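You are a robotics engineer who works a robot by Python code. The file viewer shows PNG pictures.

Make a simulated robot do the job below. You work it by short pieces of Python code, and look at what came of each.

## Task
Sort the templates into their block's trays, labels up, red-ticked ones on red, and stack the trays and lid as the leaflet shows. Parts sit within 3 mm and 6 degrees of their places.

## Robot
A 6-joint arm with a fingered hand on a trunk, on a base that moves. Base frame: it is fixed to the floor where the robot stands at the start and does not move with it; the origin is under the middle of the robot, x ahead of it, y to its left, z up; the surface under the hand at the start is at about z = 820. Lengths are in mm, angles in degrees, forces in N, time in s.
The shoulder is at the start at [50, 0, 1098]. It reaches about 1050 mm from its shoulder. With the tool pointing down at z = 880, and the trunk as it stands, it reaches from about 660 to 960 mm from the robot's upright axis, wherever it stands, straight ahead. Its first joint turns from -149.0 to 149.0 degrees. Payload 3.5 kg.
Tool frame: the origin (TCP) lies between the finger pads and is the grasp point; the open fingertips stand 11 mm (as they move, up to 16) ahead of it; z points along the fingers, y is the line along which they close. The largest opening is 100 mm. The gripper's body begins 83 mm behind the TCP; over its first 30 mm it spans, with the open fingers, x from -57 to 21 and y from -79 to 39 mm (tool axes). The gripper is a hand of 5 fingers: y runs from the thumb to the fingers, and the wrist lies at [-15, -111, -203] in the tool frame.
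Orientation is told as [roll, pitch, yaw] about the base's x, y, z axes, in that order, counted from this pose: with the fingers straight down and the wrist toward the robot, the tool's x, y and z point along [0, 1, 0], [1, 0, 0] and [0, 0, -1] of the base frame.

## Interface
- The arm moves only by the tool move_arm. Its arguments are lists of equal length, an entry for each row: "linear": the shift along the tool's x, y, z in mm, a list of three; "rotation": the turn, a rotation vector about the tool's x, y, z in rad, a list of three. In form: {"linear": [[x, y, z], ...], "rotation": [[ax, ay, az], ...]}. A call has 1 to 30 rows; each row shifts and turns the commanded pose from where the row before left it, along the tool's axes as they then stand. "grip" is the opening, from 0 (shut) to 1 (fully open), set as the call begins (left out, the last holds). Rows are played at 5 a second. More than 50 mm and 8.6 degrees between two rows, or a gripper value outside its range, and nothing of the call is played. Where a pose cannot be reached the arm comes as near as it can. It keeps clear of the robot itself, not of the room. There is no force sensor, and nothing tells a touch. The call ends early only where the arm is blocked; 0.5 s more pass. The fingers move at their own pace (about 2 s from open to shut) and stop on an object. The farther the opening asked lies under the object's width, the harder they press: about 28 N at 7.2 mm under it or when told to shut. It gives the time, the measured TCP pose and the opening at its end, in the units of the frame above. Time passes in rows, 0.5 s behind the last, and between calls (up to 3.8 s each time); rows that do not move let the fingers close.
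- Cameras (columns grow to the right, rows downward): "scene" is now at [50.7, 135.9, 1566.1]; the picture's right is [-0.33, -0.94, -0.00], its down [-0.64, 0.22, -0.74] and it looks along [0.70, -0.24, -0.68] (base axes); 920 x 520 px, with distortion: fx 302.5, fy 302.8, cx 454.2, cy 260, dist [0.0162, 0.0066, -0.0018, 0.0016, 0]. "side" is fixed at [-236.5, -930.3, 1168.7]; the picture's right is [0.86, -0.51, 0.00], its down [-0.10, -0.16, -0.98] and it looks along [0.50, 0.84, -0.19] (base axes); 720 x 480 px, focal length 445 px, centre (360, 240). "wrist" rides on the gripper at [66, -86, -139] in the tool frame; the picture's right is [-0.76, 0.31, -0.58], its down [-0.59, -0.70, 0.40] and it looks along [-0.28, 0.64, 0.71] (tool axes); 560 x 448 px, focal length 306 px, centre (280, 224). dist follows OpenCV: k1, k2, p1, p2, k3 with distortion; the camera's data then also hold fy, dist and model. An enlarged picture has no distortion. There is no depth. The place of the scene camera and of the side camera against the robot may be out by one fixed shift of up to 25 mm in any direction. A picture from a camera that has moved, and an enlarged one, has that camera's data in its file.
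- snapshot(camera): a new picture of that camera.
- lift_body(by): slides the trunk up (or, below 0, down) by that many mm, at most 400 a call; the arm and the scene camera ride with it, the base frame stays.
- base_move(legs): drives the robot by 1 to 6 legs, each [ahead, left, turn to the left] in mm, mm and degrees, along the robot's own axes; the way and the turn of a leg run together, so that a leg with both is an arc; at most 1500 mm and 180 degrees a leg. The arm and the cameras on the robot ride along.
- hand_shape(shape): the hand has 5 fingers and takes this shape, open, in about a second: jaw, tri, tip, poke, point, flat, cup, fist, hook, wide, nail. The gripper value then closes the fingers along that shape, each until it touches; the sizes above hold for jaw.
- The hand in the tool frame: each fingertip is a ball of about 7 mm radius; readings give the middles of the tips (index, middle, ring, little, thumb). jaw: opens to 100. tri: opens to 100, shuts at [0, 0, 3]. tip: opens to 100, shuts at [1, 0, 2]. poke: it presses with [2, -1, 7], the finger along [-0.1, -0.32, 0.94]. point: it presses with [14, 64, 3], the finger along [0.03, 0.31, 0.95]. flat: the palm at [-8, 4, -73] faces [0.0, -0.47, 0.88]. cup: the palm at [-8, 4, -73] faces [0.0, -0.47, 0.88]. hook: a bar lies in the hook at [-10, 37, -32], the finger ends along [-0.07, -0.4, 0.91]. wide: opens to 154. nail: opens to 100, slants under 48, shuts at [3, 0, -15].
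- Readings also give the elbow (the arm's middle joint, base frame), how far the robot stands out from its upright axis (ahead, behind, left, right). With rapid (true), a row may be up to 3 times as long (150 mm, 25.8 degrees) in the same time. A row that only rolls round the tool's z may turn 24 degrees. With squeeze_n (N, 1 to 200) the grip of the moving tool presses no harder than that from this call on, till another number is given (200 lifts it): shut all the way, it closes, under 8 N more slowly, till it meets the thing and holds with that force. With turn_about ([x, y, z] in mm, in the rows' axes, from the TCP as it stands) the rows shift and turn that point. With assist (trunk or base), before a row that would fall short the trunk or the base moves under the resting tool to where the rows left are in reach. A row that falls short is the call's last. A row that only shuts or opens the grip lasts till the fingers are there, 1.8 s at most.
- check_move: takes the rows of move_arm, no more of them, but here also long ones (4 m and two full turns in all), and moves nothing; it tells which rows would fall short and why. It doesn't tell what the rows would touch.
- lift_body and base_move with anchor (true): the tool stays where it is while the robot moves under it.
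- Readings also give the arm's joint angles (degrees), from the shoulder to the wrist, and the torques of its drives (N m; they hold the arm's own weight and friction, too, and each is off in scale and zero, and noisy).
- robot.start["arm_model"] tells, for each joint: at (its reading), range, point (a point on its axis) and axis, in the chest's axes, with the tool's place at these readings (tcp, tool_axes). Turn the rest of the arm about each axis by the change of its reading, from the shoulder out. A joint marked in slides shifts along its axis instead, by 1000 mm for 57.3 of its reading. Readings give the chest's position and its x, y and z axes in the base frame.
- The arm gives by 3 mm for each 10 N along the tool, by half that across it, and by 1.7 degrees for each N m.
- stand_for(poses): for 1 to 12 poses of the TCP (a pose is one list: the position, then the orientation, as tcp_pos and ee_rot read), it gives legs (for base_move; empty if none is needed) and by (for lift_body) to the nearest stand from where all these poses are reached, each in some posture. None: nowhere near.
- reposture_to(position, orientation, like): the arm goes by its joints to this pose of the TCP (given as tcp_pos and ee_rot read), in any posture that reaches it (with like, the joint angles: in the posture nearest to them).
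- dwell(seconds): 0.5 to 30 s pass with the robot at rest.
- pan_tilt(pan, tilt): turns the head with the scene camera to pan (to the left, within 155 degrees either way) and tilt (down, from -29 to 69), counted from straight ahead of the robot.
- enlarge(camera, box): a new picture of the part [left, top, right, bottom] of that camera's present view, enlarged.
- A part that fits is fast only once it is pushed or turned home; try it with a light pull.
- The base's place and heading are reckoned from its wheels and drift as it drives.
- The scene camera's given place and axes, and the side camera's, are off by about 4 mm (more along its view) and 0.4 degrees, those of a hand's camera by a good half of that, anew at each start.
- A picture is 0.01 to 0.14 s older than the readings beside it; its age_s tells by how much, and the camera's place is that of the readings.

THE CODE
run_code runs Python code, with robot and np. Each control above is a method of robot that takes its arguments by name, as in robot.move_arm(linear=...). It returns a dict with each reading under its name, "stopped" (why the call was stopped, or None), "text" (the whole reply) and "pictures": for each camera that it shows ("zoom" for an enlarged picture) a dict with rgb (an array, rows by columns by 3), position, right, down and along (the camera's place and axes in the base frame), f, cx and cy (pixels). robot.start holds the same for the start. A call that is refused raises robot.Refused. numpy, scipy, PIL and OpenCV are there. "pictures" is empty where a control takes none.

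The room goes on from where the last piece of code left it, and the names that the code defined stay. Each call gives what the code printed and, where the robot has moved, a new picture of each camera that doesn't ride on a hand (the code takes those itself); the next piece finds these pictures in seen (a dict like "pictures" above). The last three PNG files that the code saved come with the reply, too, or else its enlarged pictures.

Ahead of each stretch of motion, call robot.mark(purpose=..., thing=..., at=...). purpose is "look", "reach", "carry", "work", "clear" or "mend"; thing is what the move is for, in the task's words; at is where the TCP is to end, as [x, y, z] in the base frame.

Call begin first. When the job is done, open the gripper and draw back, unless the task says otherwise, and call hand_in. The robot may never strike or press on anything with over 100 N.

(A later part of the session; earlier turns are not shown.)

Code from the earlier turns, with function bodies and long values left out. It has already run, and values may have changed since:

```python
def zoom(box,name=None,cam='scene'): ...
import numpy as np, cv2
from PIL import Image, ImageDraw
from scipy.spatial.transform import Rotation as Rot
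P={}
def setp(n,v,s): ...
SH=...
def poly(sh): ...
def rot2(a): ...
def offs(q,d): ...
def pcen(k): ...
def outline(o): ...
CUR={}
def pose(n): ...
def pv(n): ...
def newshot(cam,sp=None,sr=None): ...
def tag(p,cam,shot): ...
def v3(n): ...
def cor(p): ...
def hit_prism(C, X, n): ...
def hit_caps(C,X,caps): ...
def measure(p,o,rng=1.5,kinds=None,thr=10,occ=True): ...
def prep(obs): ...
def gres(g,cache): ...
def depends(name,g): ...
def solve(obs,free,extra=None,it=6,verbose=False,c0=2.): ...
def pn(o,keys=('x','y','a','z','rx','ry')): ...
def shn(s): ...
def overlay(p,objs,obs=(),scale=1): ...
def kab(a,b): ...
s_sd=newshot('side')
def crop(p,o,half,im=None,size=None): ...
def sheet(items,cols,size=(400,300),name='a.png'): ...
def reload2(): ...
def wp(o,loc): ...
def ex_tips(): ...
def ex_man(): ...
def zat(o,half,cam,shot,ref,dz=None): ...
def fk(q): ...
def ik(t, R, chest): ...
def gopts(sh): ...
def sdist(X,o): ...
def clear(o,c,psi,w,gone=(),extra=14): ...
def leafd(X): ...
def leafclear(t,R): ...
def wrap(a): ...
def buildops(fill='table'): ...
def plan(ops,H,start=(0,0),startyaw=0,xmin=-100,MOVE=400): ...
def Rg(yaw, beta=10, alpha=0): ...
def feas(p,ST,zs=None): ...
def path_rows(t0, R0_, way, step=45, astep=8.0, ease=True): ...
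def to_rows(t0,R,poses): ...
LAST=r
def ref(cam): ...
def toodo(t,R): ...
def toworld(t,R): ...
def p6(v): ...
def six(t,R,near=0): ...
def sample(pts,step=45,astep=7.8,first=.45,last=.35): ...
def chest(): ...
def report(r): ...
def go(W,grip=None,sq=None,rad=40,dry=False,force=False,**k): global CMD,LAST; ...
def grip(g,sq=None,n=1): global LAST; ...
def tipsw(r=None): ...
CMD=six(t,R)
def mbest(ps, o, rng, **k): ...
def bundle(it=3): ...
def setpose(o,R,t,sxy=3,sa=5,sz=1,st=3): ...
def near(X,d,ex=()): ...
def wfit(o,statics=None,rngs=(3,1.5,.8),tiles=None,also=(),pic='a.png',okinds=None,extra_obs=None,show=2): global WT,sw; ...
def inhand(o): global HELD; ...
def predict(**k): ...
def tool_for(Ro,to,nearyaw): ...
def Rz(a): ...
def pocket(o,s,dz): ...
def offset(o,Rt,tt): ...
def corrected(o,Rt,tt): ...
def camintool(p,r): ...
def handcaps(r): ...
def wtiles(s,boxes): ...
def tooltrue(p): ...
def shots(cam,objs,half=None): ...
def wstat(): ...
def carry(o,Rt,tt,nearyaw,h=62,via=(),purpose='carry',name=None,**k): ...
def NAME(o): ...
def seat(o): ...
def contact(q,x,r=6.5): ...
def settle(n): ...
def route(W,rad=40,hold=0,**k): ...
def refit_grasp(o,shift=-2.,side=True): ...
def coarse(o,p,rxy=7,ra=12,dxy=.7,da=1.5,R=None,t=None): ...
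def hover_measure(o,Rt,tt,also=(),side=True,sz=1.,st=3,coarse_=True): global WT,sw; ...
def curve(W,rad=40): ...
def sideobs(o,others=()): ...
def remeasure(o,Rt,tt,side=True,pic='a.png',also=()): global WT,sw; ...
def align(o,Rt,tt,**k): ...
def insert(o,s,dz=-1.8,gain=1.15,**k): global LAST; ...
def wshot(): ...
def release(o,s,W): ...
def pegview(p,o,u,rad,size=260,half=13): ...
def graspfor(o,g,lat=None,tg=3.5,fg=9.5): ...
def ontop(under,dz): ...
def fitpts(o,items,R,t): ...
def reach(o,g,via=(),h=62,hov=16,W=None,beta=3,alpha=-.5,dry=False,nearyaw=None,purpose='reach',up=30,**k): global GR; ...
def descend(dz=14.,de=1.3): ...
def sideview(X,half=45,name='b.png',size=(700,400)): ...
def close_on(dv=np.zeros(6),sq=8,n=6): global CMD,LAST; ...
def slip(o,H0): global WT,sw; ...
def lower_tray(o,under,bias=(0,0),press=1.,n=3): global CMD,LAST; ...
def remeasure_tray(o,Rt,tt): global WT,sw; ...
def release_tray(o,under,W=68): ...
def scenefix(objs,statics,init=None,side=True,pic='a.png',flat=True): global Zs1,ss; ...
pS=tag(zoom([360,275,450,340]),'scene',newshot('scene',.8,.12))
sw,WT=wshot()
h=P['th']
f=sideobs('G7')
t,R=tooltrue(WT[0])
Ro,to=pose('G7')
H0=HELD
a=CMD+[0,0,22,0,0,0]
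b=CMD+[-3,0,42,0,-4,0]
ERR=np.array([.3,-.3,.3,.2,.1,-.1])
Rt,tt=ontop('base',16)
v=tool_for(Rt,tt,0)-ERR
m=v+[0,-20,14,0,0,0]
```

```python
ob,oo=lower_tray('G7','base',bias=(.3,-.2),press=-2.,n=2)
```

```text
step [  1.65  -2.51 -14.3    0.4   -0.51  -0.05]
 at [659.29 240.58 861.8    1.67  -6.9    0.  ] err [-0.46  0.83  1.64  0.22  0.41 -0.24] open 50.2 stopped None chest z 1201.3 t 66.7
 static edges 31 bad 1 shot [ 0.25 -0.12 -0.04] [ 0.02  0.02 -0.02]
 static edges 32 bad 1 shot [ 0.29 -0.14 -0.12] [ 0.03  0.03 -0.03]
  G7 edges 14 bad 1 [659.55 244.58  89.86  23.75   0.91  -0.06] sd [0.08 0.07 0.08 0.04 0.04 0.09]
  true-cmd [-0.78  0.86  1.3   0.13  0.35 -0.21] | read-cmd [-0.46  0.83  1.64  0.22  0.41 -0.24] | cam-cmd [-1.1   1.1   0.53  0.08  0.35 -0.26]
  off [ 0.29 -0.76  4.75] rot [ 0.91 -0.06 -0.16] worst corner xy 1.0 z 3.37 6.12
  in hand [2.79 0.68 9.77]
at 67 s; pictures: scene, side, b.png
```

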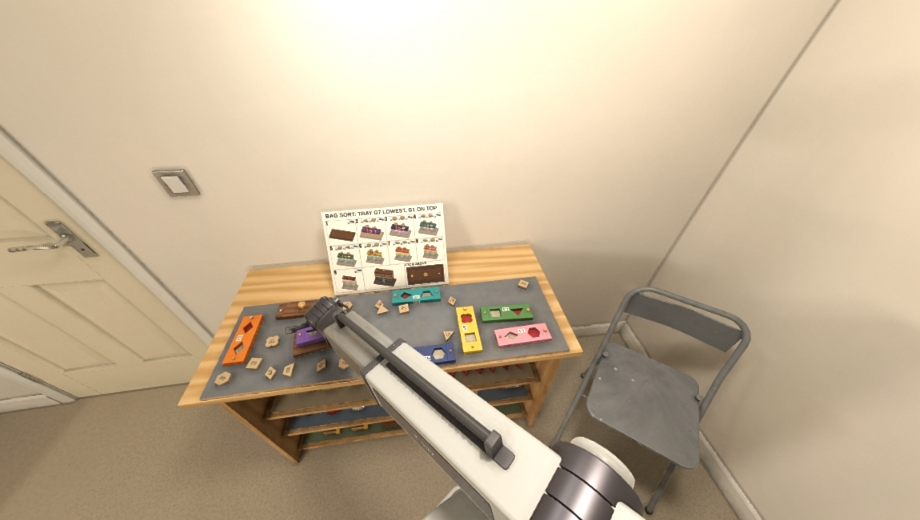

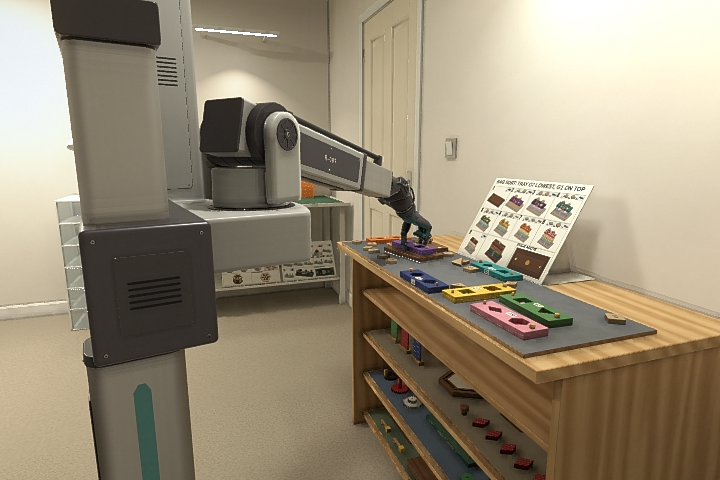

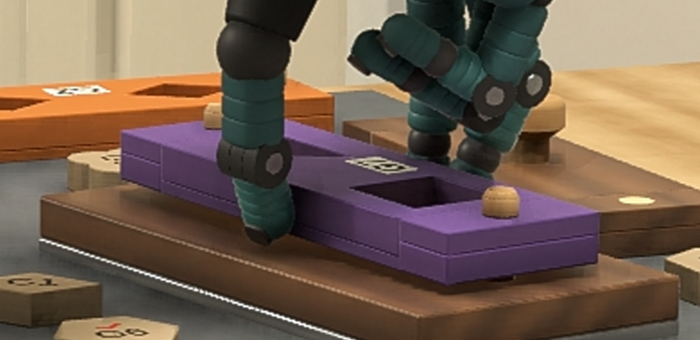

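```python
go([CMD+[0,.9,-2,0,0,0]]); ob,oo=remeasure_tray('G7',*ontop('base',0))
ob=release_tray('G7','base')
```

```text
1 rows r 632..632 j6 -42..-42 j7 38..38 leaflet 134
 at [659.29 240.38 861.3    1.67  -7.    -0.1 ] err [-0.46 -0.27  3.14  0.22  0.31 -0.34] open 50.2 stopped None chest z 1201.4 t 67.0
 static edges 29 bad 1 shot [-0.04  0.18 -0.19] [ 0.07  0.01 -0.02]
 static edges 29 bad 1 shot [ 0.   0.3 -0.1] [ 0.04  0.02 -0.02]
  G7 edges 14 bad 1 [659.77 244.53  89.74  22.97   0.73  -0.27] sd [0.08 0.07 0.08 0.04 0.04 0.09]
  true-cmd [-0.72 -0.17  2.74  0.18  0.34 -0.34] | read-cmd [-0.46 -0.27  3.14  0.22  0.31 -0.34] | cam-cmd [-0.21  0.26  2.6   0.18  0.39 -0.42]
  off [ 0.51 -0.8   3.97] rot [ 0.73 -0.27 -0.28] worst corner xy 1.33 z 2.75 5.18
  in hand [2.84 0.83 9.99]
 at [658.59 239.08 860.5    1.57  -7.    -0.3 ] err [-1.16 -1.57  2.34  0.12  0.31 -0.54] open 72.4 stopped None chest z 1202.1 t 68.5
 tips [[9.3, 40.9, 3.1], [-8.6, 44.4, 4.6], [-0.7, -45.8, 2.8]]
 static edges 29 bad 0 shot [-0.4  -0.7  -0.04] [0.04 0.09 0.01]
  G7 edges 13 bad 0 [659.79 244.66  89.78  19.39   0.4   -0.05] sd [0.09 0.08 0.08 0.08 0.08 0.1 ]
  true-cmd [-0.97 -0.28  2.54  0.14  0.38 -0.49] | read-cmd [-1.16 -1.57  2.34  0.12  0.31 -0.54] | cam-cmd [-1.04 -0.75  2.74  0.1   0.55 -0.62]
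  off [ 0.53 -0.67  0.39] rot [ 0.4  -0.05 -0.24] worst corner xy 1.19 z -0.23 1.01
at 69 s; pictures: scene, side, b.png
```

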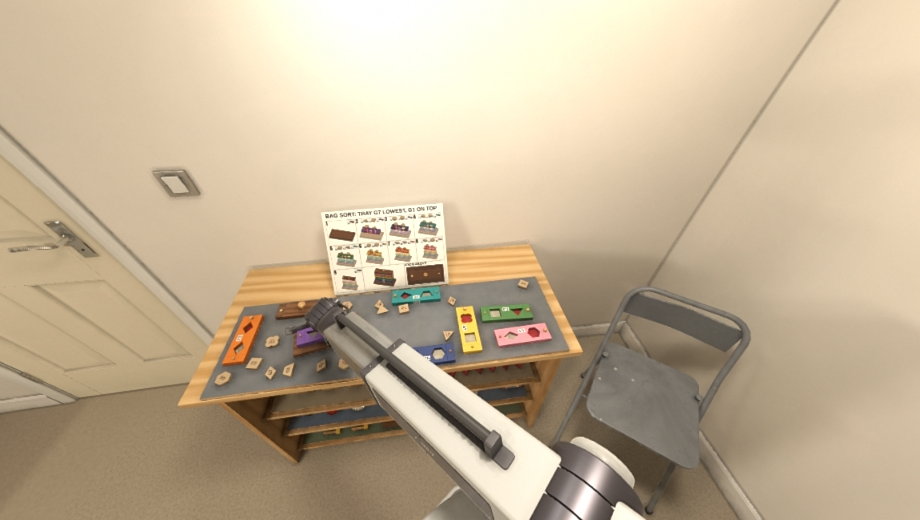

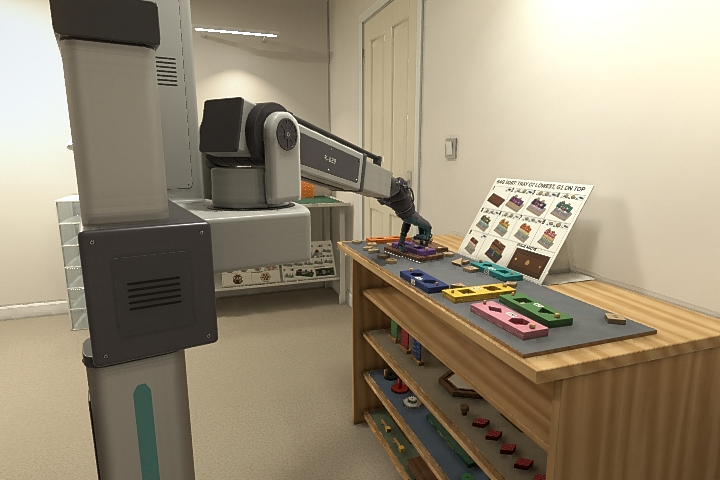

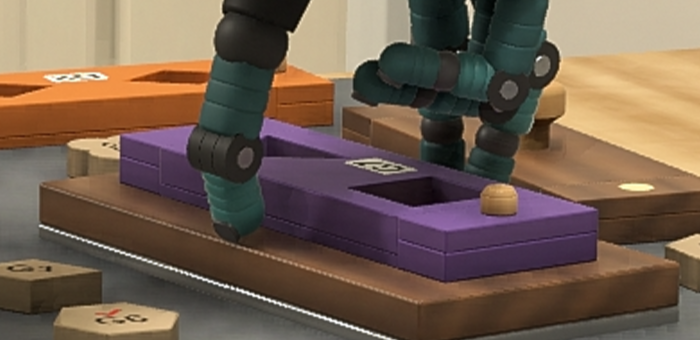

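```python
def clear_up(o,dz=32,dxy=(0,0),dyaw=0):
    v=CMD+[*dxy,dz,dyaw,0,0]; robot.mark(purpose='clear',thing=NAME(o),at=toodo(v[:3],np.eye(3))[0].round(1).tolist())
    a=CMD+[0,0,dz*.7,0,0,0]; go([a,v],rad=8,step=30,last=.8)
    R,t=pose(o); setpose(o,R,t,1,1,1,1); f=sideobs(o)
    ob,oo=wfit(o,rngs=(2,1.2,.8),extra_obs=f,pic=None); print('  opening',LAST['opening']); sheet([(f.p,o,110,[],[])],1,(700,340),'b.png'); return ob+oo
ob=clear_up('G7',36); offset('G7',*ontop('base',0))
HIDDEN=set()
old={k:pv(k) for k in ('G7r','G5','G5r','G7w')}
scenefix(['G7r','G5'],['G6','G4','G3','G1','G2r','G4r'],pic=None); scenefix(['G7w'],['G5','G4','G3','G1','G2r','G4r'],flat=False); print(old)
```

```text
2 rows r 626..631 j6 -45..-43 j7 37..38 leaflet 140
 at [659.29 241.28 895.1    1.47  -6.9    0.  ] err [-0.47  0.63  0.94  0.02  0.41 -0.24] open 63.1 stopped None chest z 1201.3 t 69.6
 static edges 37 bad 2 shot [-0.47  0.11 -0.16] [ 0.07 -0.02  0.  ]
  G7 edges 13 bad 0 [657.59 245.25  91.51  23.39   3.06   0.04] sd [0.08 0.08 0.06 0.04 0.04 0.1 ]
  opening 63.1
  off [-1.66 -0.08  4.39] rot [3.07 0.   1.49] worst corner xy 3.98 z -0.17 8.95
  coarse 7.65 -2.0 [-0.3  2.5  0. ]
G7r [681.45  -5.57 -94.09   0.     0.     0.  ] edges 11 bad 0
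G5 [ 723.71  -60.41 -102.17    0.      0.      0.  ] edges 35 bad 0
G7w [701.89  65.51 -91.5    4.76  -0.72 -30.16] edges 8 bad 0
{'G7r': array([681.51,  -7.84, -92.02,   0.  ,   0.  ,   0.  ]), 'G5': array([ 723.65,  -60.6 , -102.05,    0.  ,    0.  ,    0.  ]), 'G5r': array([727.22,  71.71, -12.67,   0.  ,   0.  ,   0.  ]), 'G7w': array([702.1 ,  65.61, -91.58,   4.79,  -0.83, -30.42])}
at 70 s; pictures: scene, side, b.png, a.png
```

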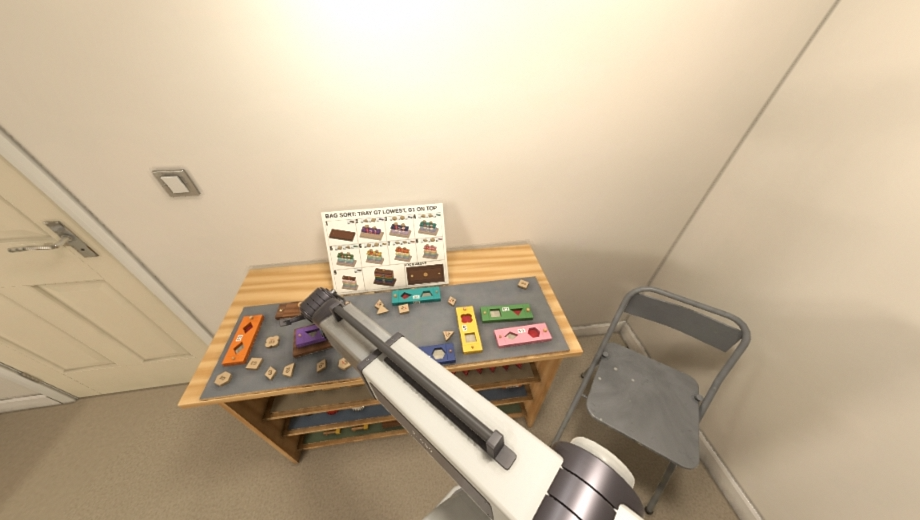

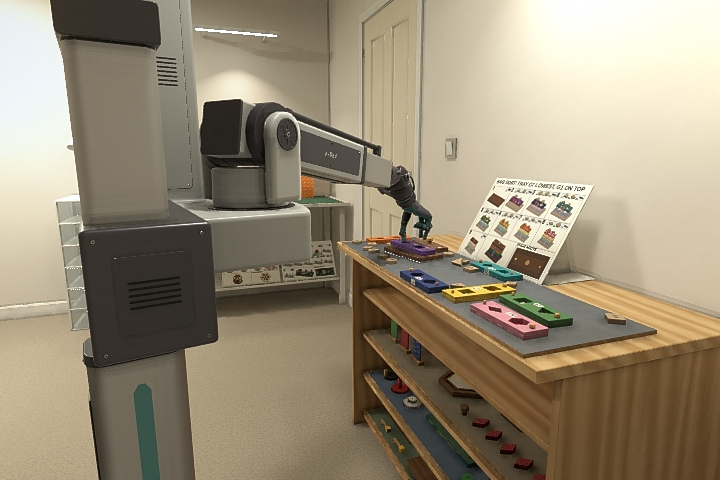

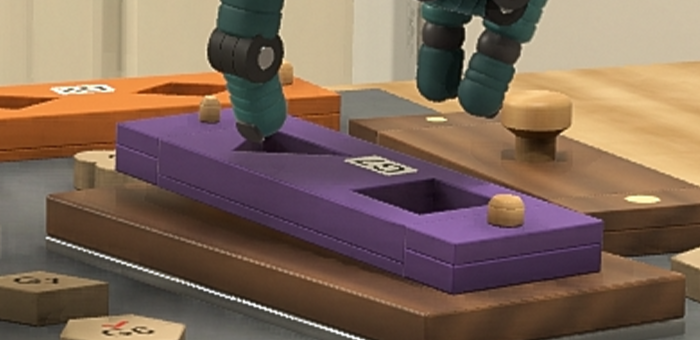

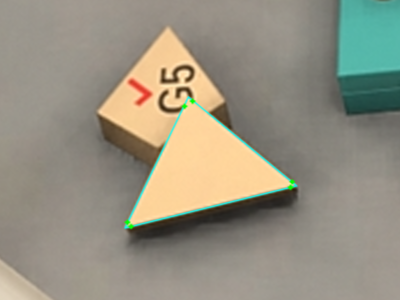

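```python
robot.mark(purpose='mend',thing='tray G7',at=[669,300,865])
v=np.array([669.5,300,P['z0']+36.5,0,2,0])-np.array([-.5,.5,0,.1,.3,-.1])
a=CMD.copy(); a[:2]=[664,262]; b=v.copy(); b[2]=893
go([a,b,v],grip=90,rad=15,step=16,hold=1)
ob,oo=wfit('G7',rngs=(2,1,.8)); wstat()
t,R=tooltrue(WT[0]); Ro,to=pose('G7'); print((t+np.array(LAST['fingertips'])[[0,1,4]]@R.T-to)@Ro, LAST['fingertips'][4])
sideview(np.array([640,290,860.]),70);
```

```text
7 rows r 630..686 j6 -53..-45 j7 38..47 leaflet 149
 at [669.32 298.99 864.9   -0.13   1.5    0.1 ] err [-0.68 -0.51  0.04 -0.03 -0.2  -0.  ] open 90.6 stopped None chest z 1201.3 t 71.6
 static edges 31 bad 1 shot [-0.52 -1.3   0.33] [ 0.06 -0.01  0.03]
  G7 edges 9 bad 0 [657.85 245.06  91.35  23.06   2.8   -0.12] sd [0.13 0.13 0.05 0.17 0.07 0.15]
  true-cmd [ 0.07  0.14 -0.63 -0.01 -0.12  0.03] | read-cmd [-0.68 -0.51  0.04 -0.03 -0.2  -0.  ] | cam-cmd [-0.86 -1.09 -1.18  0.05 -0.12 -0.04]
[[ 61.82 -64.73   8.15]
 [ 44.32 -65.18   6.38]
 [ 55.74  39.06   7.15]] [-0.2, -52.6, 3.2]
at 72 s; pictures: scene, side, a.png, b.png
```

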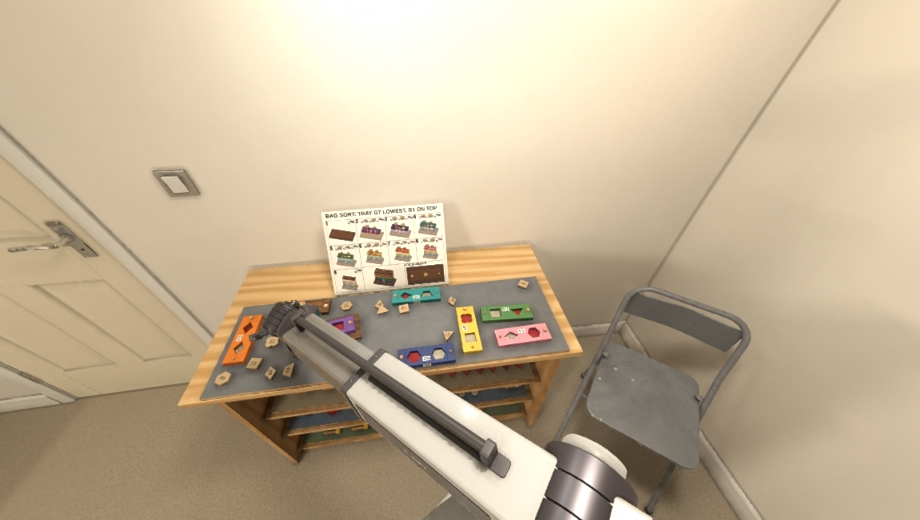

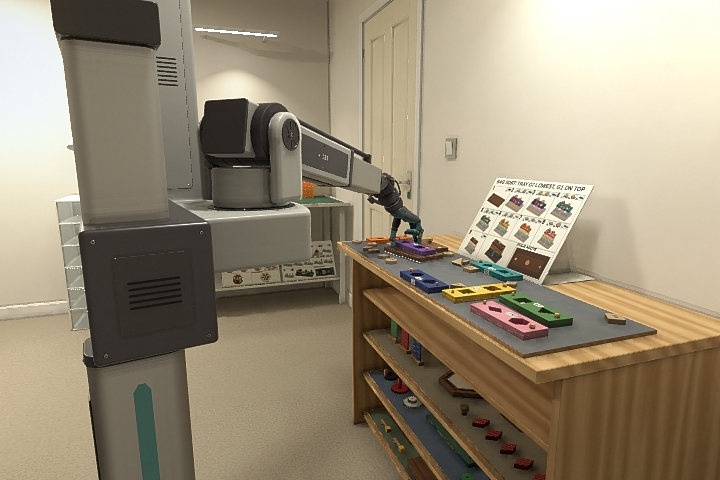

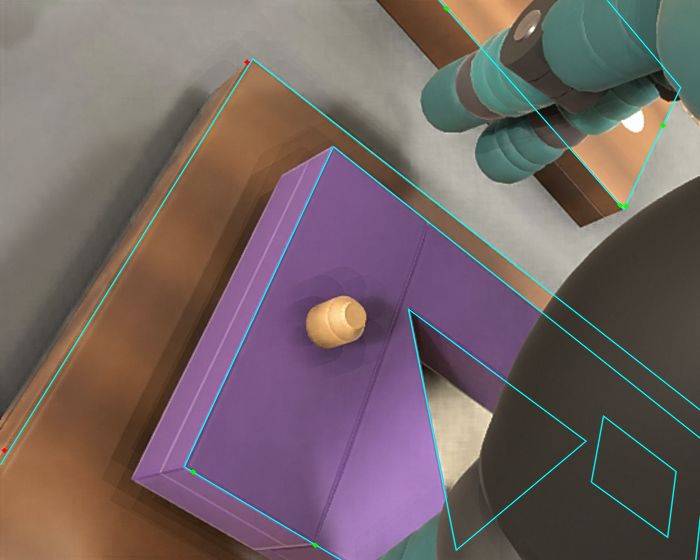

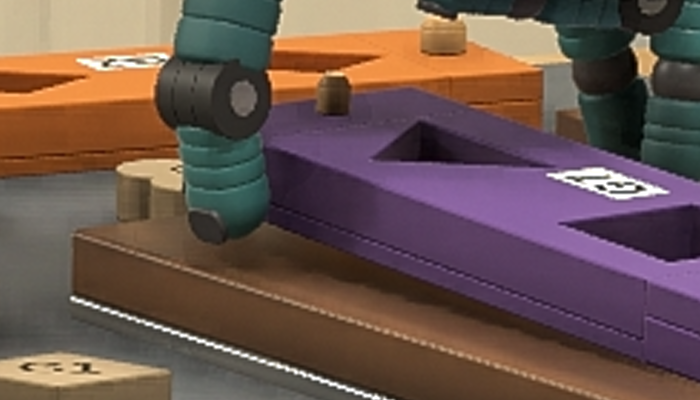

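```python
go([CMD+[5.5,0,-1,0,0,0]],step=2.5,hold=1)
def trayfit(o,under,tries=((0,0),)):
    global sw,WT
    sw,WT=wshot(); f=sideobs(o); res=[]
    for R,t in (pose(o),ontop(under,0)):
        n=setpose(o,R,t,2,2,3,3); ob,oo=wfit(o,tiles=WT,rngs=(2.5,1.2,.8),extra_obs=f,pic=None); res.append((sum(abs(m['res']).max()<3 for m in oo)+len(f(.5)),n))
    CUR[o]=max(res)[1]; wstat(); offset(o,*ontop(under,0))
trayfit('G7','base'); sideview(np.array([650,250,860.]),110);
```

```text
4 rows r 687..691 j6 -52..-51 j7 47..47 leaflet 145
 at [674.82 299.1  863.1   -0.13   1.5    0.2 ] err [-0.68 -0.4  -0.76 -0.03 -0.2   0.1 ] open 90.6 stopped None chest z 1201.3 t 72.7
 static edges 36 bad 2 shot [-0.51 -0.77  0.17] [ 0.01 -0.02  0.05]
  G7 edges 8 bad 0 [659.94 244.8   90.14  19.01   0.1   -0.11] sd [0.07 0.07 0.05 0.04 0.04 0.09]
 static edges 37 bad 2 shot [-0.52 -0.73  0.18] [ 0.   -0.02  0.05]
  G7 edges 8 bad 0 [659.95 244.8   90.15  19.     0.1   -0.11] sd [0.07 0.07 0.05 0.04 0.04 0.09]
  true-cmd [-0.29  0.69 -0.56  0.   -0.11  0.03] | read-cmd [-0.68 -0.4  -0.76 -0.03 -0.2   0.1 ] | cam-cmd [-0.89  0.4  -0.14 -0.01 -0.11 -0.06]
  off [ 0.69 -0.53 -0.  ] rot [ 0.1  -0.11  0.13] worst corner xy 1.07 z -0.21 0.21
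at 73 s; pictures: scene, side, b.png
```

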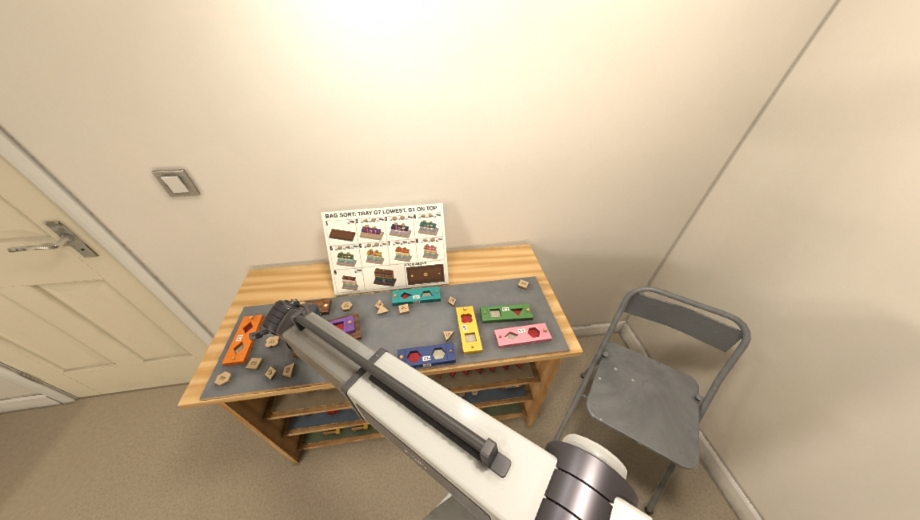

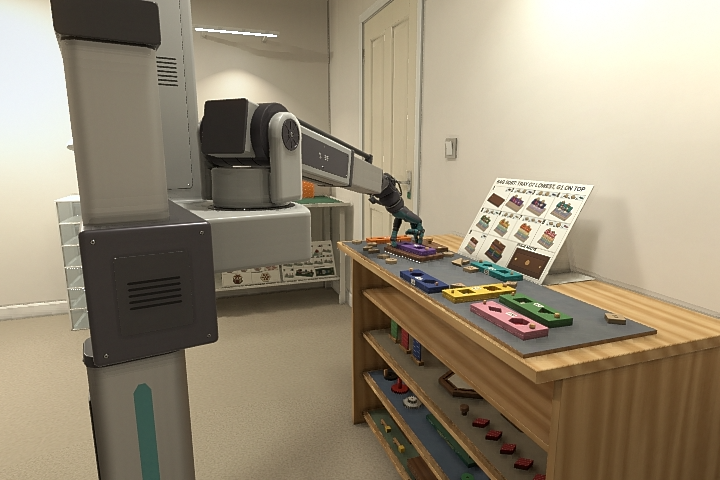

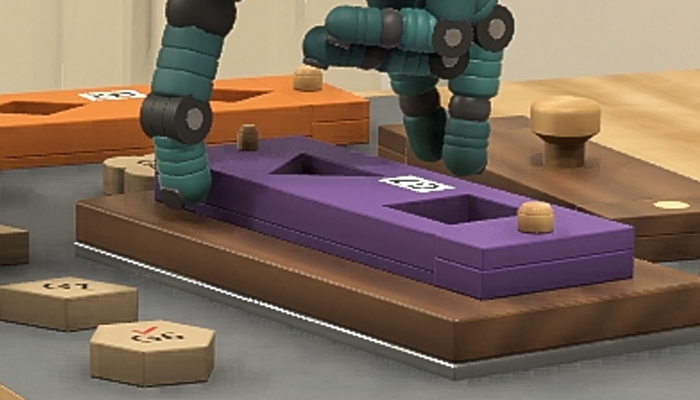

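```python
robot.mark(purpose='clear',thing='tray G7',at=[665,295,900])
go([CMD+[-9,0,2,0,0,0],CMD+[-10,0,40,0,0,0]],rad=5,step=18,last=.9)
ob,oo=wfit('G7',rngs=(1.5,.8),pic=None); offset('G7',*ontop('base',0)); assert abs(pv('G7')[3]-19)<.7 and abs(pv('G7')[4])<.6
def flat(o,z=None):
    v=pv(o); setpose(o,Rz(v[2]),np.r_[v[:2],P['z0']+(v[3] if z is None else z)],1,1,1e-3,1e-3)
flat('G7',19)
ERR=np.array([-.5,-.5,0,.1,.1,-.1])
def hover_pick(o,side=False):
    v0=pv(o); flat(o); f=sideobs(o) if side else None
    ob,oo=wfit(o,extra_obs=f); wstat(); d=pv(o)-v0
    assert len(oo)>=3 and np.abs(d[:2]).max()<2.5 and abs(d[2])<3,('part not where expected',d)
    return ob
reach('G7r',180,h=62,hov=22,alpha=0,purpose='mend',fg=7,up=3)
ob=hover_pick('G7r'); print(LAST['fingertips'])
```

```text
4 rows r 676..685 j6 -54..-52 j7 46..47 leaflet 150
 at [664.92 299.18 904.9   -0.13   1.5    0.2 ] err [-0.58 -0.32  1.04 -0.03 -0.2   0.1 ] open 90.6 stopped None chest z 1201.3 t 73.9
 static edges 53 bad 1 shot [-0.58 -0.46  1.26] [ 0.04 -0.04  0.02]
  G7 edges 9 bad 0 [660.52 244.06  89.88  18.19  -0.16   0.09] sd [0.16 0.17 0.07 0.23 0.12 0.21]
  off [ 1.26 -1.28 -0.81] rot [-0.16  0.09 -0.14] worst corner xy 2.0 z -1.09 -0.52
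Traceback (most recent call last):
  File "code71", line 3, in <module>
    ob,oo=wfit('G7',rngs=(1.5,.8),pic=None); offset('G7',*ontop('base',0)); assert abs(pv('G7')[3]-19)<.7 and abs(pv('G7')[4])<.6
                                                                                   ^^^^^^^^^^^^^^^^^^^^^^^^^^^^^^^^^^^^^^^^^^^^^^
AssertionError
at 74 s; pictures: scene, side, 559_zoom.png, 560_zoom.png, 561_zoom.png
```

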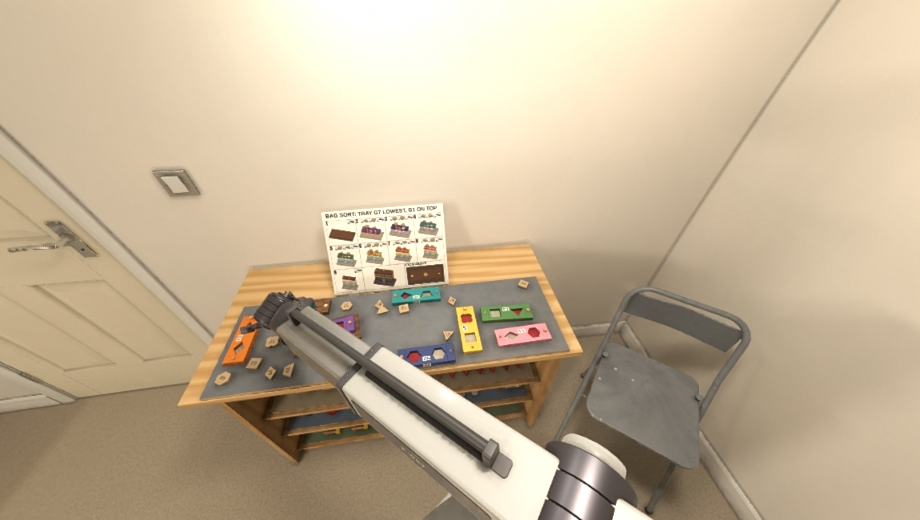

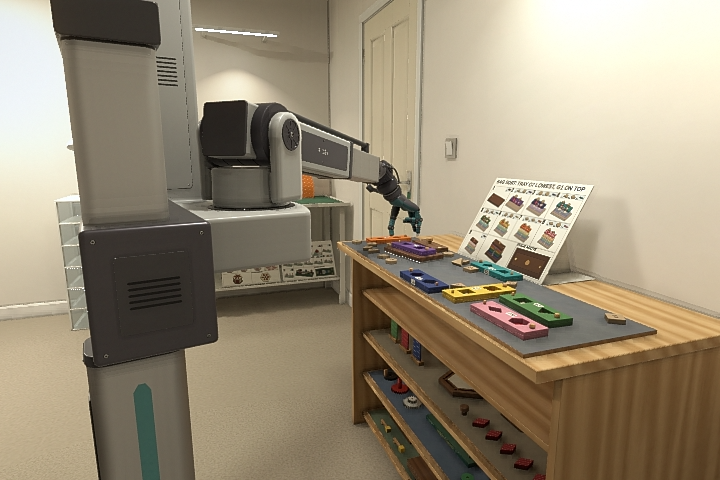

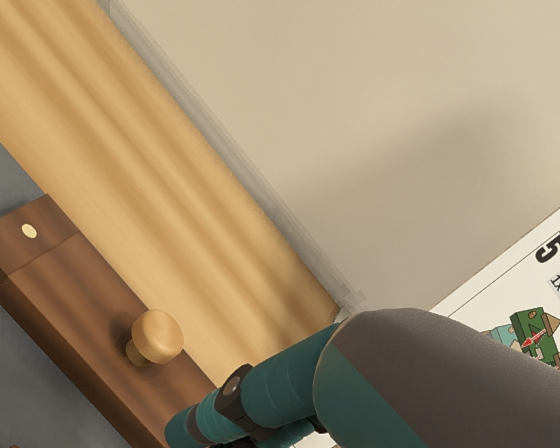

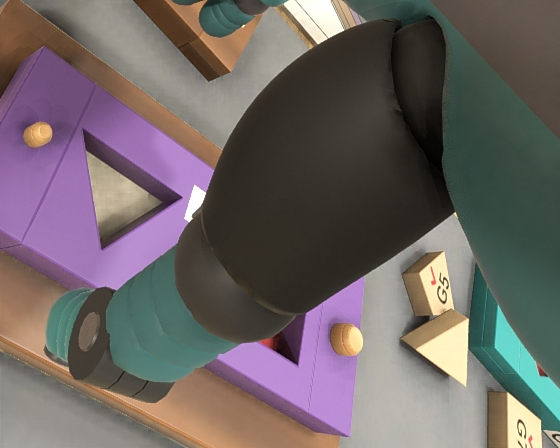

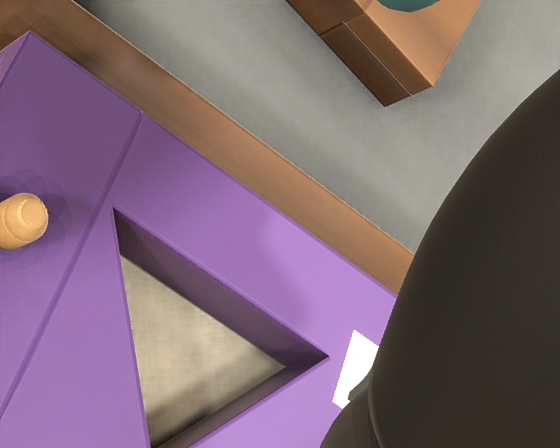

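```python
def blank(): Image.new('RGB',(8,8)).save('a.png')
blank()
f=sideobs('G7'); ob,oo=wfit('G7',tiles=WT,rngs=(1.5,.8),pic=None,extra_obs=f); offset('G7',*ontop('base',0)); assert abs(pv('G7')[3]-19)<.7 and abs(pv('G7')[4])<.6
def flat(o,z=None):
    v=pv(o); setpose(o,Rz(v[2]),np.r_[v[:2],P['z0']+(v[3] if z is None else z)],1,1,1e-3,1e-3)
flat('G7',19)
ERR=np.array([-.5,-.5,0,.1,.1,-.1])
def hover_pick(o,side=False):
    v0=pv(o); flat(o); f=sideobs(o) if side else None
    ob,oo=wfit(o,extra_obs=f); wstat(); d=pv(o)-v0
    assert len(oo)>=3 and np.abs(d[:2]).max()<2.5 and abs(d[2])<3,('part not where expected',d)
    return ob
reach('G7r',180,h=62,hov=22,alpha=0,purpose='mend',fg=7,up=3)
ob=hover_pick('G7r'); print(LAST['fingertips'])
```

```text
static edges 53 bad 1 shot [-0.57 -0.51  1.24] [ 0.05 -0.04  0.02]
  G7 edges 9 bad 1 [660.1  244.64  90.05  19.     0.09   0.03] sd [0.07 0.06 0.07 0.04 0.04 0.1 ]
  off [ 0.84 -0.7  -0.  ] rot [0.09 0.03 0.03] worst corner xy 1.14 z -0.16 0.15
grasp [681.62  -3.18] 85.9067109919772 opening 43.0
14 rows r 617..683 j6 -78..-45 j7 -96..41 leaflet 97
 at [680.47  -4.2  863.9   85.57   3.1    0.2 ] err [-1.65 -1.52  1.54 -0.24  0.2   0.1 ] open 43.5 stopped None chest z 1201.2 t 77.2
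 static edges 45 bad 2 shot [-1.3  -0.08  0.67] [-0.12 -0.09 -0.03]
  G7r edges 6 bad 0 [681.47  -5.55 -93.97   0.     0.     0.  ] sd [0.06 0.06 0.14 0.   0.   0.  ]
  true-cmd [-1.89 -1.27 -0.15 -0.22  0.28 -0.04] | read-cmd [-1.65 -1.52  1.54 -0.24  0.2   0.1 ] | cam-cmd [-0.61 -2.06  0.17 -0.24  0.35  0.12]
[[7.7, 29.1, 3.7], [-9.3, 28.1, 3.4], [-22.4, -16.9, -40.8], [-32.8, -15.2, -48.9], [-0.2, -29.3, 3.6]]
at 77 s; pictures: scene, side, a.png
```

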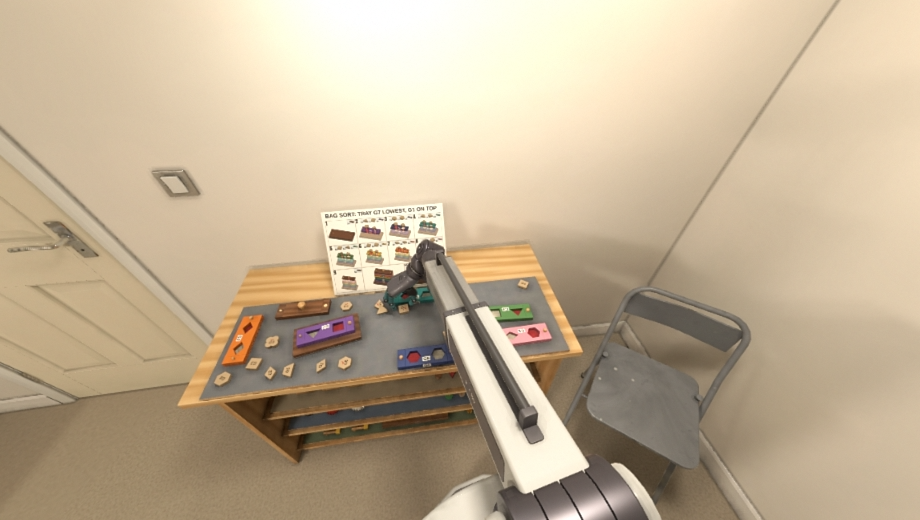

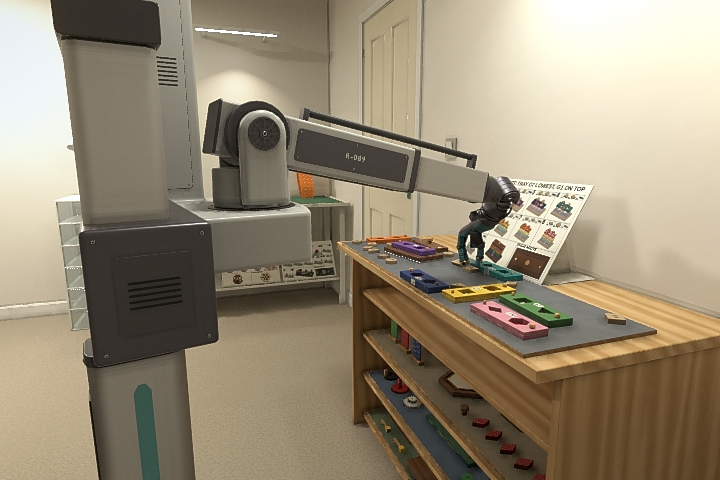

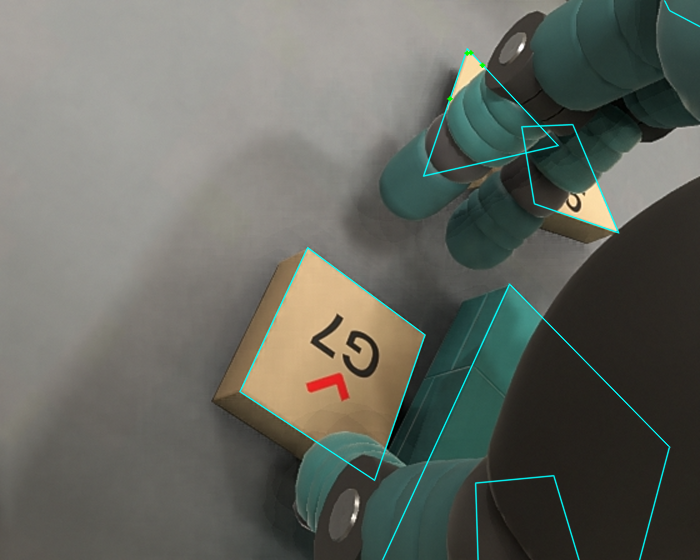

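```python
def refit_grasp(o,shift=-2.,side=True):
    global sw,WT
    R,t=pose(o); ey=rot2(CMD[3])@[1,0]; t=t+np.r_[ey*shift,0]; sw,WT=wshot()
    wfit(None,statics=near(CMD,260,[o]),tiles=WT,pic=None,rngs=(3,1.5))
    if o in SH: R,t=coarse(o,WT[2],7,12,.7,1.5,R,t)
    setpose(o,R,t,3,6,.3,1.); f=sideobs(o) if side else None
    ob,oo=wfit(o,tiles=WT,rngs=(1.5,1,.8) if o in SH else (3.5,2,1,.8),extra_obs=(lambda r:f(r) if r<2 else []) if side else None); wstat(); inhand(o)
    t,R=tooltrue(WT[0]); Ro,to=pose(o); print('  tips in part',((t+np.array(LAST['fingertips'])[[0,1,4]]@R.T-to)@Ro).round(1).tolist())
    return ob,oo
def take(o,h=13.7,sq=8,n=8):
    descend(h); hh=tooltrue(WT[0])[0][2]-P['z0']-pv(o)[3]; assert abs(hh-h)<2.6,'blocked?'
    dz=h-hh; close_on(np.array([0,0,dz*1.3 if abs(dz)>.4 else 0,0,0,0]),sq,n); return refit_grasp(o)
ob,oo=take('G7r')
```

```text
step [  1.41   0.79 -21.     0.44  -0.18  -0.06]
3 rows r 683..689 j6 -77..-76 j7 -98..-97 leaflet 85
 at [683.17  -3.5  841.2   86.17   2.7    0.1 ] err [-0.36 -1.61 -0.16 -0.08 -0.02  0.06] open 43.5 stopped None chest z 1201.2 t 78.1
 static edges 43 bad 3 shot [-0.23 -0.26  0.1 ] [ 0.   -0.09  0.  ]
  true-cmd [ 0.46 -0.96 -0.37 -0.18  0.04 -0.06] | read-cmd [-0.36 -1.61 -0.16 -0.08 -0.02  0.06] | cam-cmd [ 1.43 -0.82 -0.68 -0.21 -0.03 -0.07]
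  to grasp [2.34 0.31] height 12.63
 at [683.17  -3.5  841.7   86.07   2.7    0.1 ] err [-0.36 -1.61 -1.05 -0.18 -0.02  0.06] open 27.8 stopped None chest z 1201.2 t 80.4
 tips [[7.8, 19.7, 3.7], [-8.6, 21.2, 3.2], [0.0, -21.3, 3.4]]
 static edges 40 bad 4 shot [-0.33 -0.34  0.11] [-0.   -0.1   0.04]
  coarse 4.59 1.5 [0.7 4.9 0. ]
 static edges 39 bad 2 shot [-0.35 -0.39  0.1 ] [ 0.01 -0.1   0.05]
  G7r edges 6 bad 0 [681.66  -3.01 -92.61   0.3   -0.93  -0.99] sd [0.09 0.1  0.17 0.08 0.19 0.19]
  true-cmd [ 0.37 -0.92 -1.28 -0.22  0.09 -0.05] | read-cmd [-0.36 -1.61 -1.05 -0.18 -0.02  0.06] | cam-cmd [ 1.45 -0.89 -1.65 -0.25 -0.01 -0.07]
  in hand [ 2.84 -0.35 12.69]
  tips in part [[-20.0, -4.8, 9.1], [-21.1, 11.7, 10.2], [21.1, 2.0, 9.1]]
at 80 s; pictures: scene, side, a.png
```

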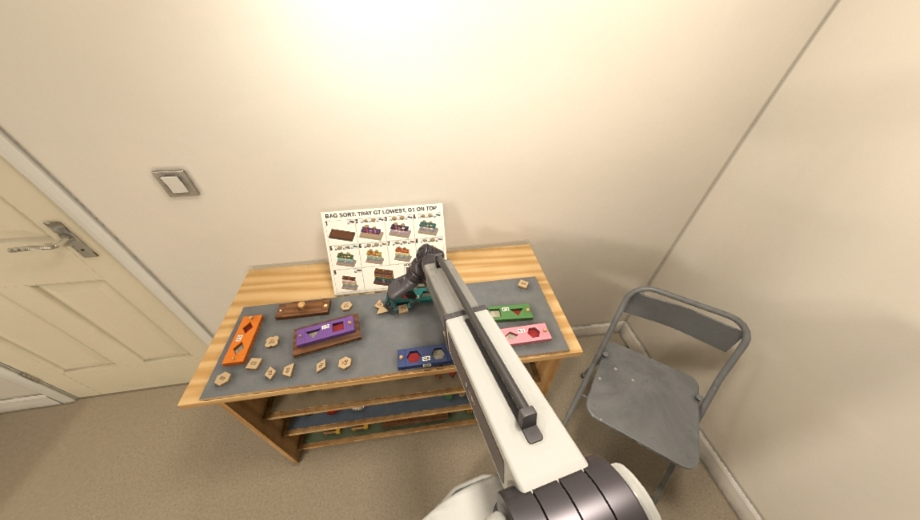

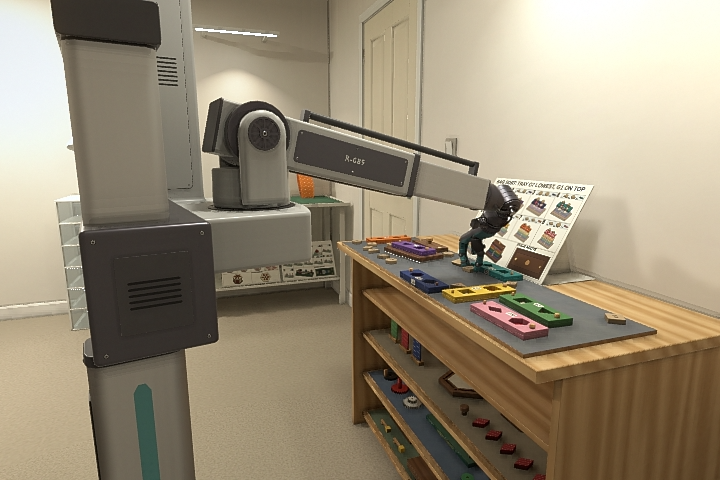

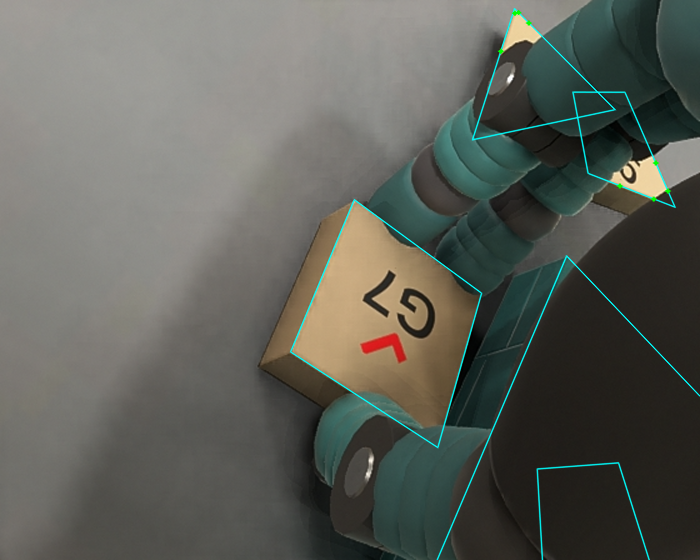

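```python
def carry(o,Rt,tt,nearyaw,h=62,via=(),purpose='carry',name=None,away=(0,0),**k):
    v=tool_for(Rt,tt,nearyaw)-ERR; top=max(P['z0']+h+13,v[2]+18,CMD[2]+20); up=CMD.copy(); up[2]=top; up[:2]+=away; ov=v.copy(); ov[2]=top
    if not k.get('dry'): robot.mark(purpose=purpose,thing=name or NAME(o),at=toodo(v[:3]-[0,0,8],np.eye(3))[0].round(1).tolist())
    return go([up]+list(via)+[ov,v],rad=35,**k)
def held_ok(w0): assert abs(LAST['opening']-w0)<5,('grip changed',w0,LAST['opening'])
ERR=np.array([0,.3,-.5,.1,.2,-.1]); w0=LAST['opening']
Rt,tt=pocket('G7r',90,7); carry('G7r',Rt,tt,0,h=62,away=(-8,0),hold=1,step=40); held_ok(w0)
ob,oo=hover_measure('G7r',Rt,tt)
Rt,tt=pocket('G7r',90,1.2); ob,oo=align('G7r',Rt,tt)
```

```text
15 rows r 593..683 j6 -78..-43 j7 -97..42 leaflet 96
 at [660.23 204.88 883.8   -1.13   1.7   -1.2 ] err [ 0.12  0.08  0.1   0.29  0.14 -0.44] open 27.4 stopped None chest z 1202.2 t 83.8
 static edges 30 bad 3 shot [-0.86 -1.14  0.38] [ 0.07  0.01 -0.01]
  coarse 4.73 -1.0 [-1.  0.  0.]
 static edges 30 bad 1 shot [-0.83 -1.19  0.35] [ 0.09  0.02 -0.  ]
  G7r edges 6 bad 0 [660.7  208.17 179.86  41.61  -0.8   -0.72] sd [0.1  0.09 0.17 0.1  0.24 0.21]
  true-cmd [ 0.83  1.1  -0.45  0.23  0.17 -0.38] | read-cmd [ 0.12  0.08  0.1   0.29  0.14 -0.44] | cam-cmd [ 0.34 -0.09 -0.26  0.28  0.19 -0.46]
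  off [ 0.7   0.62 -0.46] rot [-0.8  -0.72 -0.19] worst corner xy 1.01 z -0.88 -0.03
  in hand [ 2.66 -0.55 13.19]
step [-0.53 -0.8  -5.38  0.18 -0.78  0.73]
1 rows r 625..625 j6 -49..-49 j7 41..41 leaflet 139
 at [659.43 204.58 877.4   -1.13   1.    -0.3 ] err [-0.15  0.58 -0.91  0.11  0.22 -0.27] open 27.4 stopped None chest z 1202.2 t 84.4
 static edges 28 bad 4 shot [ 0.23 -1.21  0.16] [-0.04 -0.09  0.01]
 static edges 28 bad 2 shot [ 0.46 -1.22  0.1 ] [-0.03 -0.03  0.01]
  G7r edges 6 bad 0 [660.46 207.78 179.95  36.97   0.28  -0.06] sd [0.1  0.08 0.16 0.09 0.21 0.21]
  true-cmd [ 1.22  1.36  0.36  0.11  0.24 -0.34] | read-cmd [-0.15  0.58 -0.91  0.11  0.22 -0.27] | cam-cmd [ 0.25  1.54  0.1   0.09  0.22 -0.34]
  off [0.46 0.23 0.71] rot [ 0.28 -0.06 -0.1 ] worst corner xy 0.55 z 0.61 0.81
  in hand [ 2.66 -0.48 13.29]
at 84 s; pictures: scene, side, b.png, a.png
```

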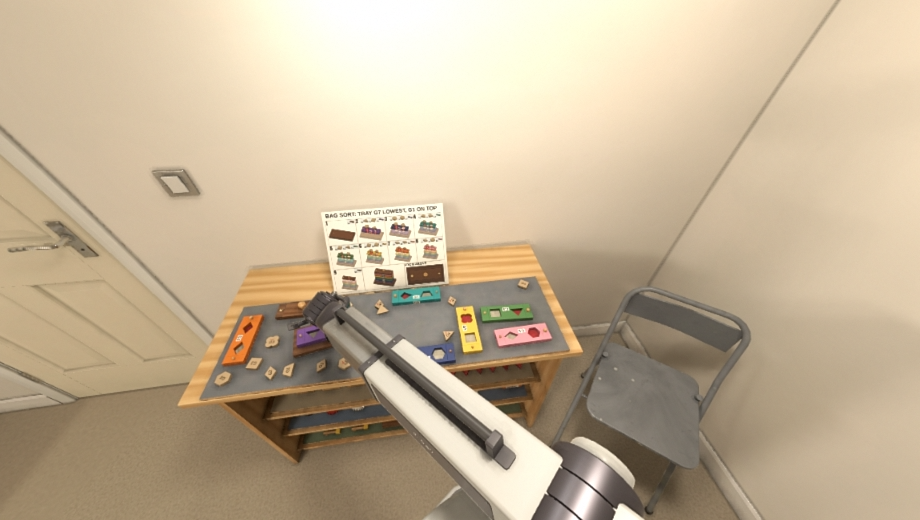

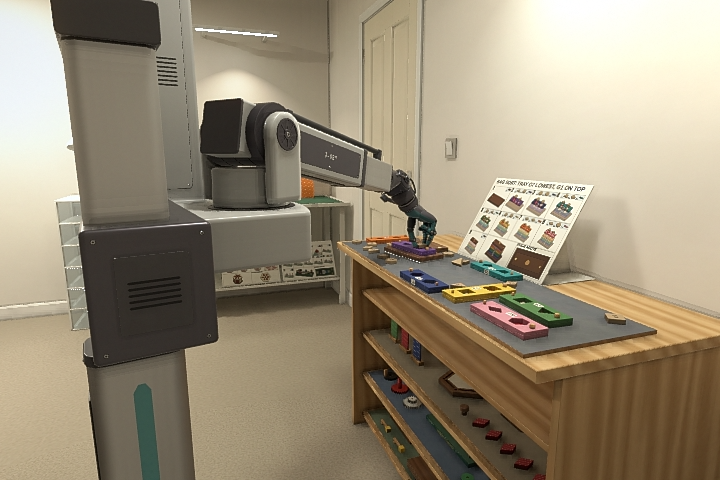

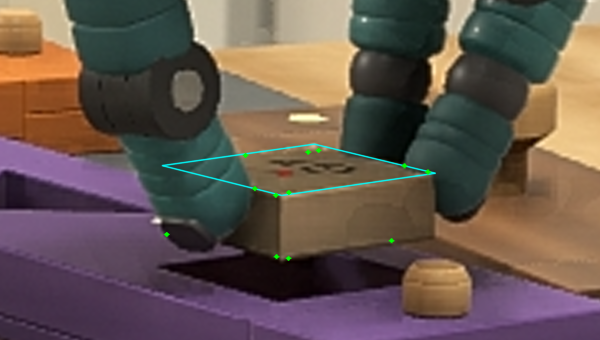

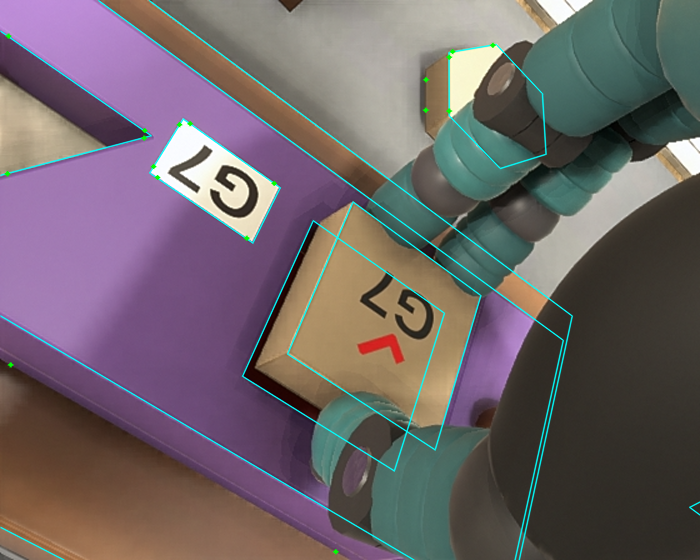

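```python
def worst(o,s):
    Rt,tt=pocket(o,s,0); Ro,to=pose(o); q=np.c_[outline(o),np.zeros(len(outline(o)))]
    Q=((q@Ro.T+to-tt)@Rt)[:,:2]; pk=offs(outline(o),1.0).astype(np.float32)
    return min(cv2.pointPolygonTest(pk,(float(x),float(y)),True) for x,y in Q)
def put(o,s,W,dz=-1.2):
    ob,oo=insert(o,s,dz=dz,pic=None); m=worst(o,s); print('  margin to the pocket wall',round(m,2))
    if m>0.05: release(o,s,W)
    else: Image.fromarray(np.hstack([overlay(WT[5],[],[],1),overlay(WT[5],[o,o[:2]],ob+oo,1)])).save('a.png'); print('NOT RELEASED')
put('G7r',90,44)
```

```text
step [-0.52 -0.26 -3.11  0.1   0.    0.  ]
 at [658.33 202.58 877.    -1.13   0.9   -0.4 ] err [-0.73 -1.16  1.79  0.01  0.12 -0.37] open 27.7 stopped None chest z 1202.3 t 85.0
 static edges 29 bad 5 shot [-1.06 -0.82  0.56] [ 0.02 -0.07 -0.02]
 static edges 28 bad 2 shot [-0.93 -0.78  0.45] [ 0.01 -0.04 -0.02]
  G7r edges 6 bad 0 [658.57 206.78 180.13  34.91   0.31   0.19] sd [0.1  0.08 0.16 0.09 0.2  0.21]
  true-cmd [-0.28  0.68  1.15 -0.01  0.21 -0.39] | read-cmd [-0.73 -1.16  1.79  0.01  0.12 -0.37] | cam-cmd [-0.96  0.7   1.52  0.05  0.26 -0.37]
  off [-1.43 -0.77 -0.15] rot [0.31 0.19 0.08] worst corner xy 1.65 z -0.29 -0.01
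  in hand [ 2.59 -0.36 13.04]
  margin to the pocket wall -0.45
NOT RELEASED
at 85 s; pictures: scene, side, a.png
```

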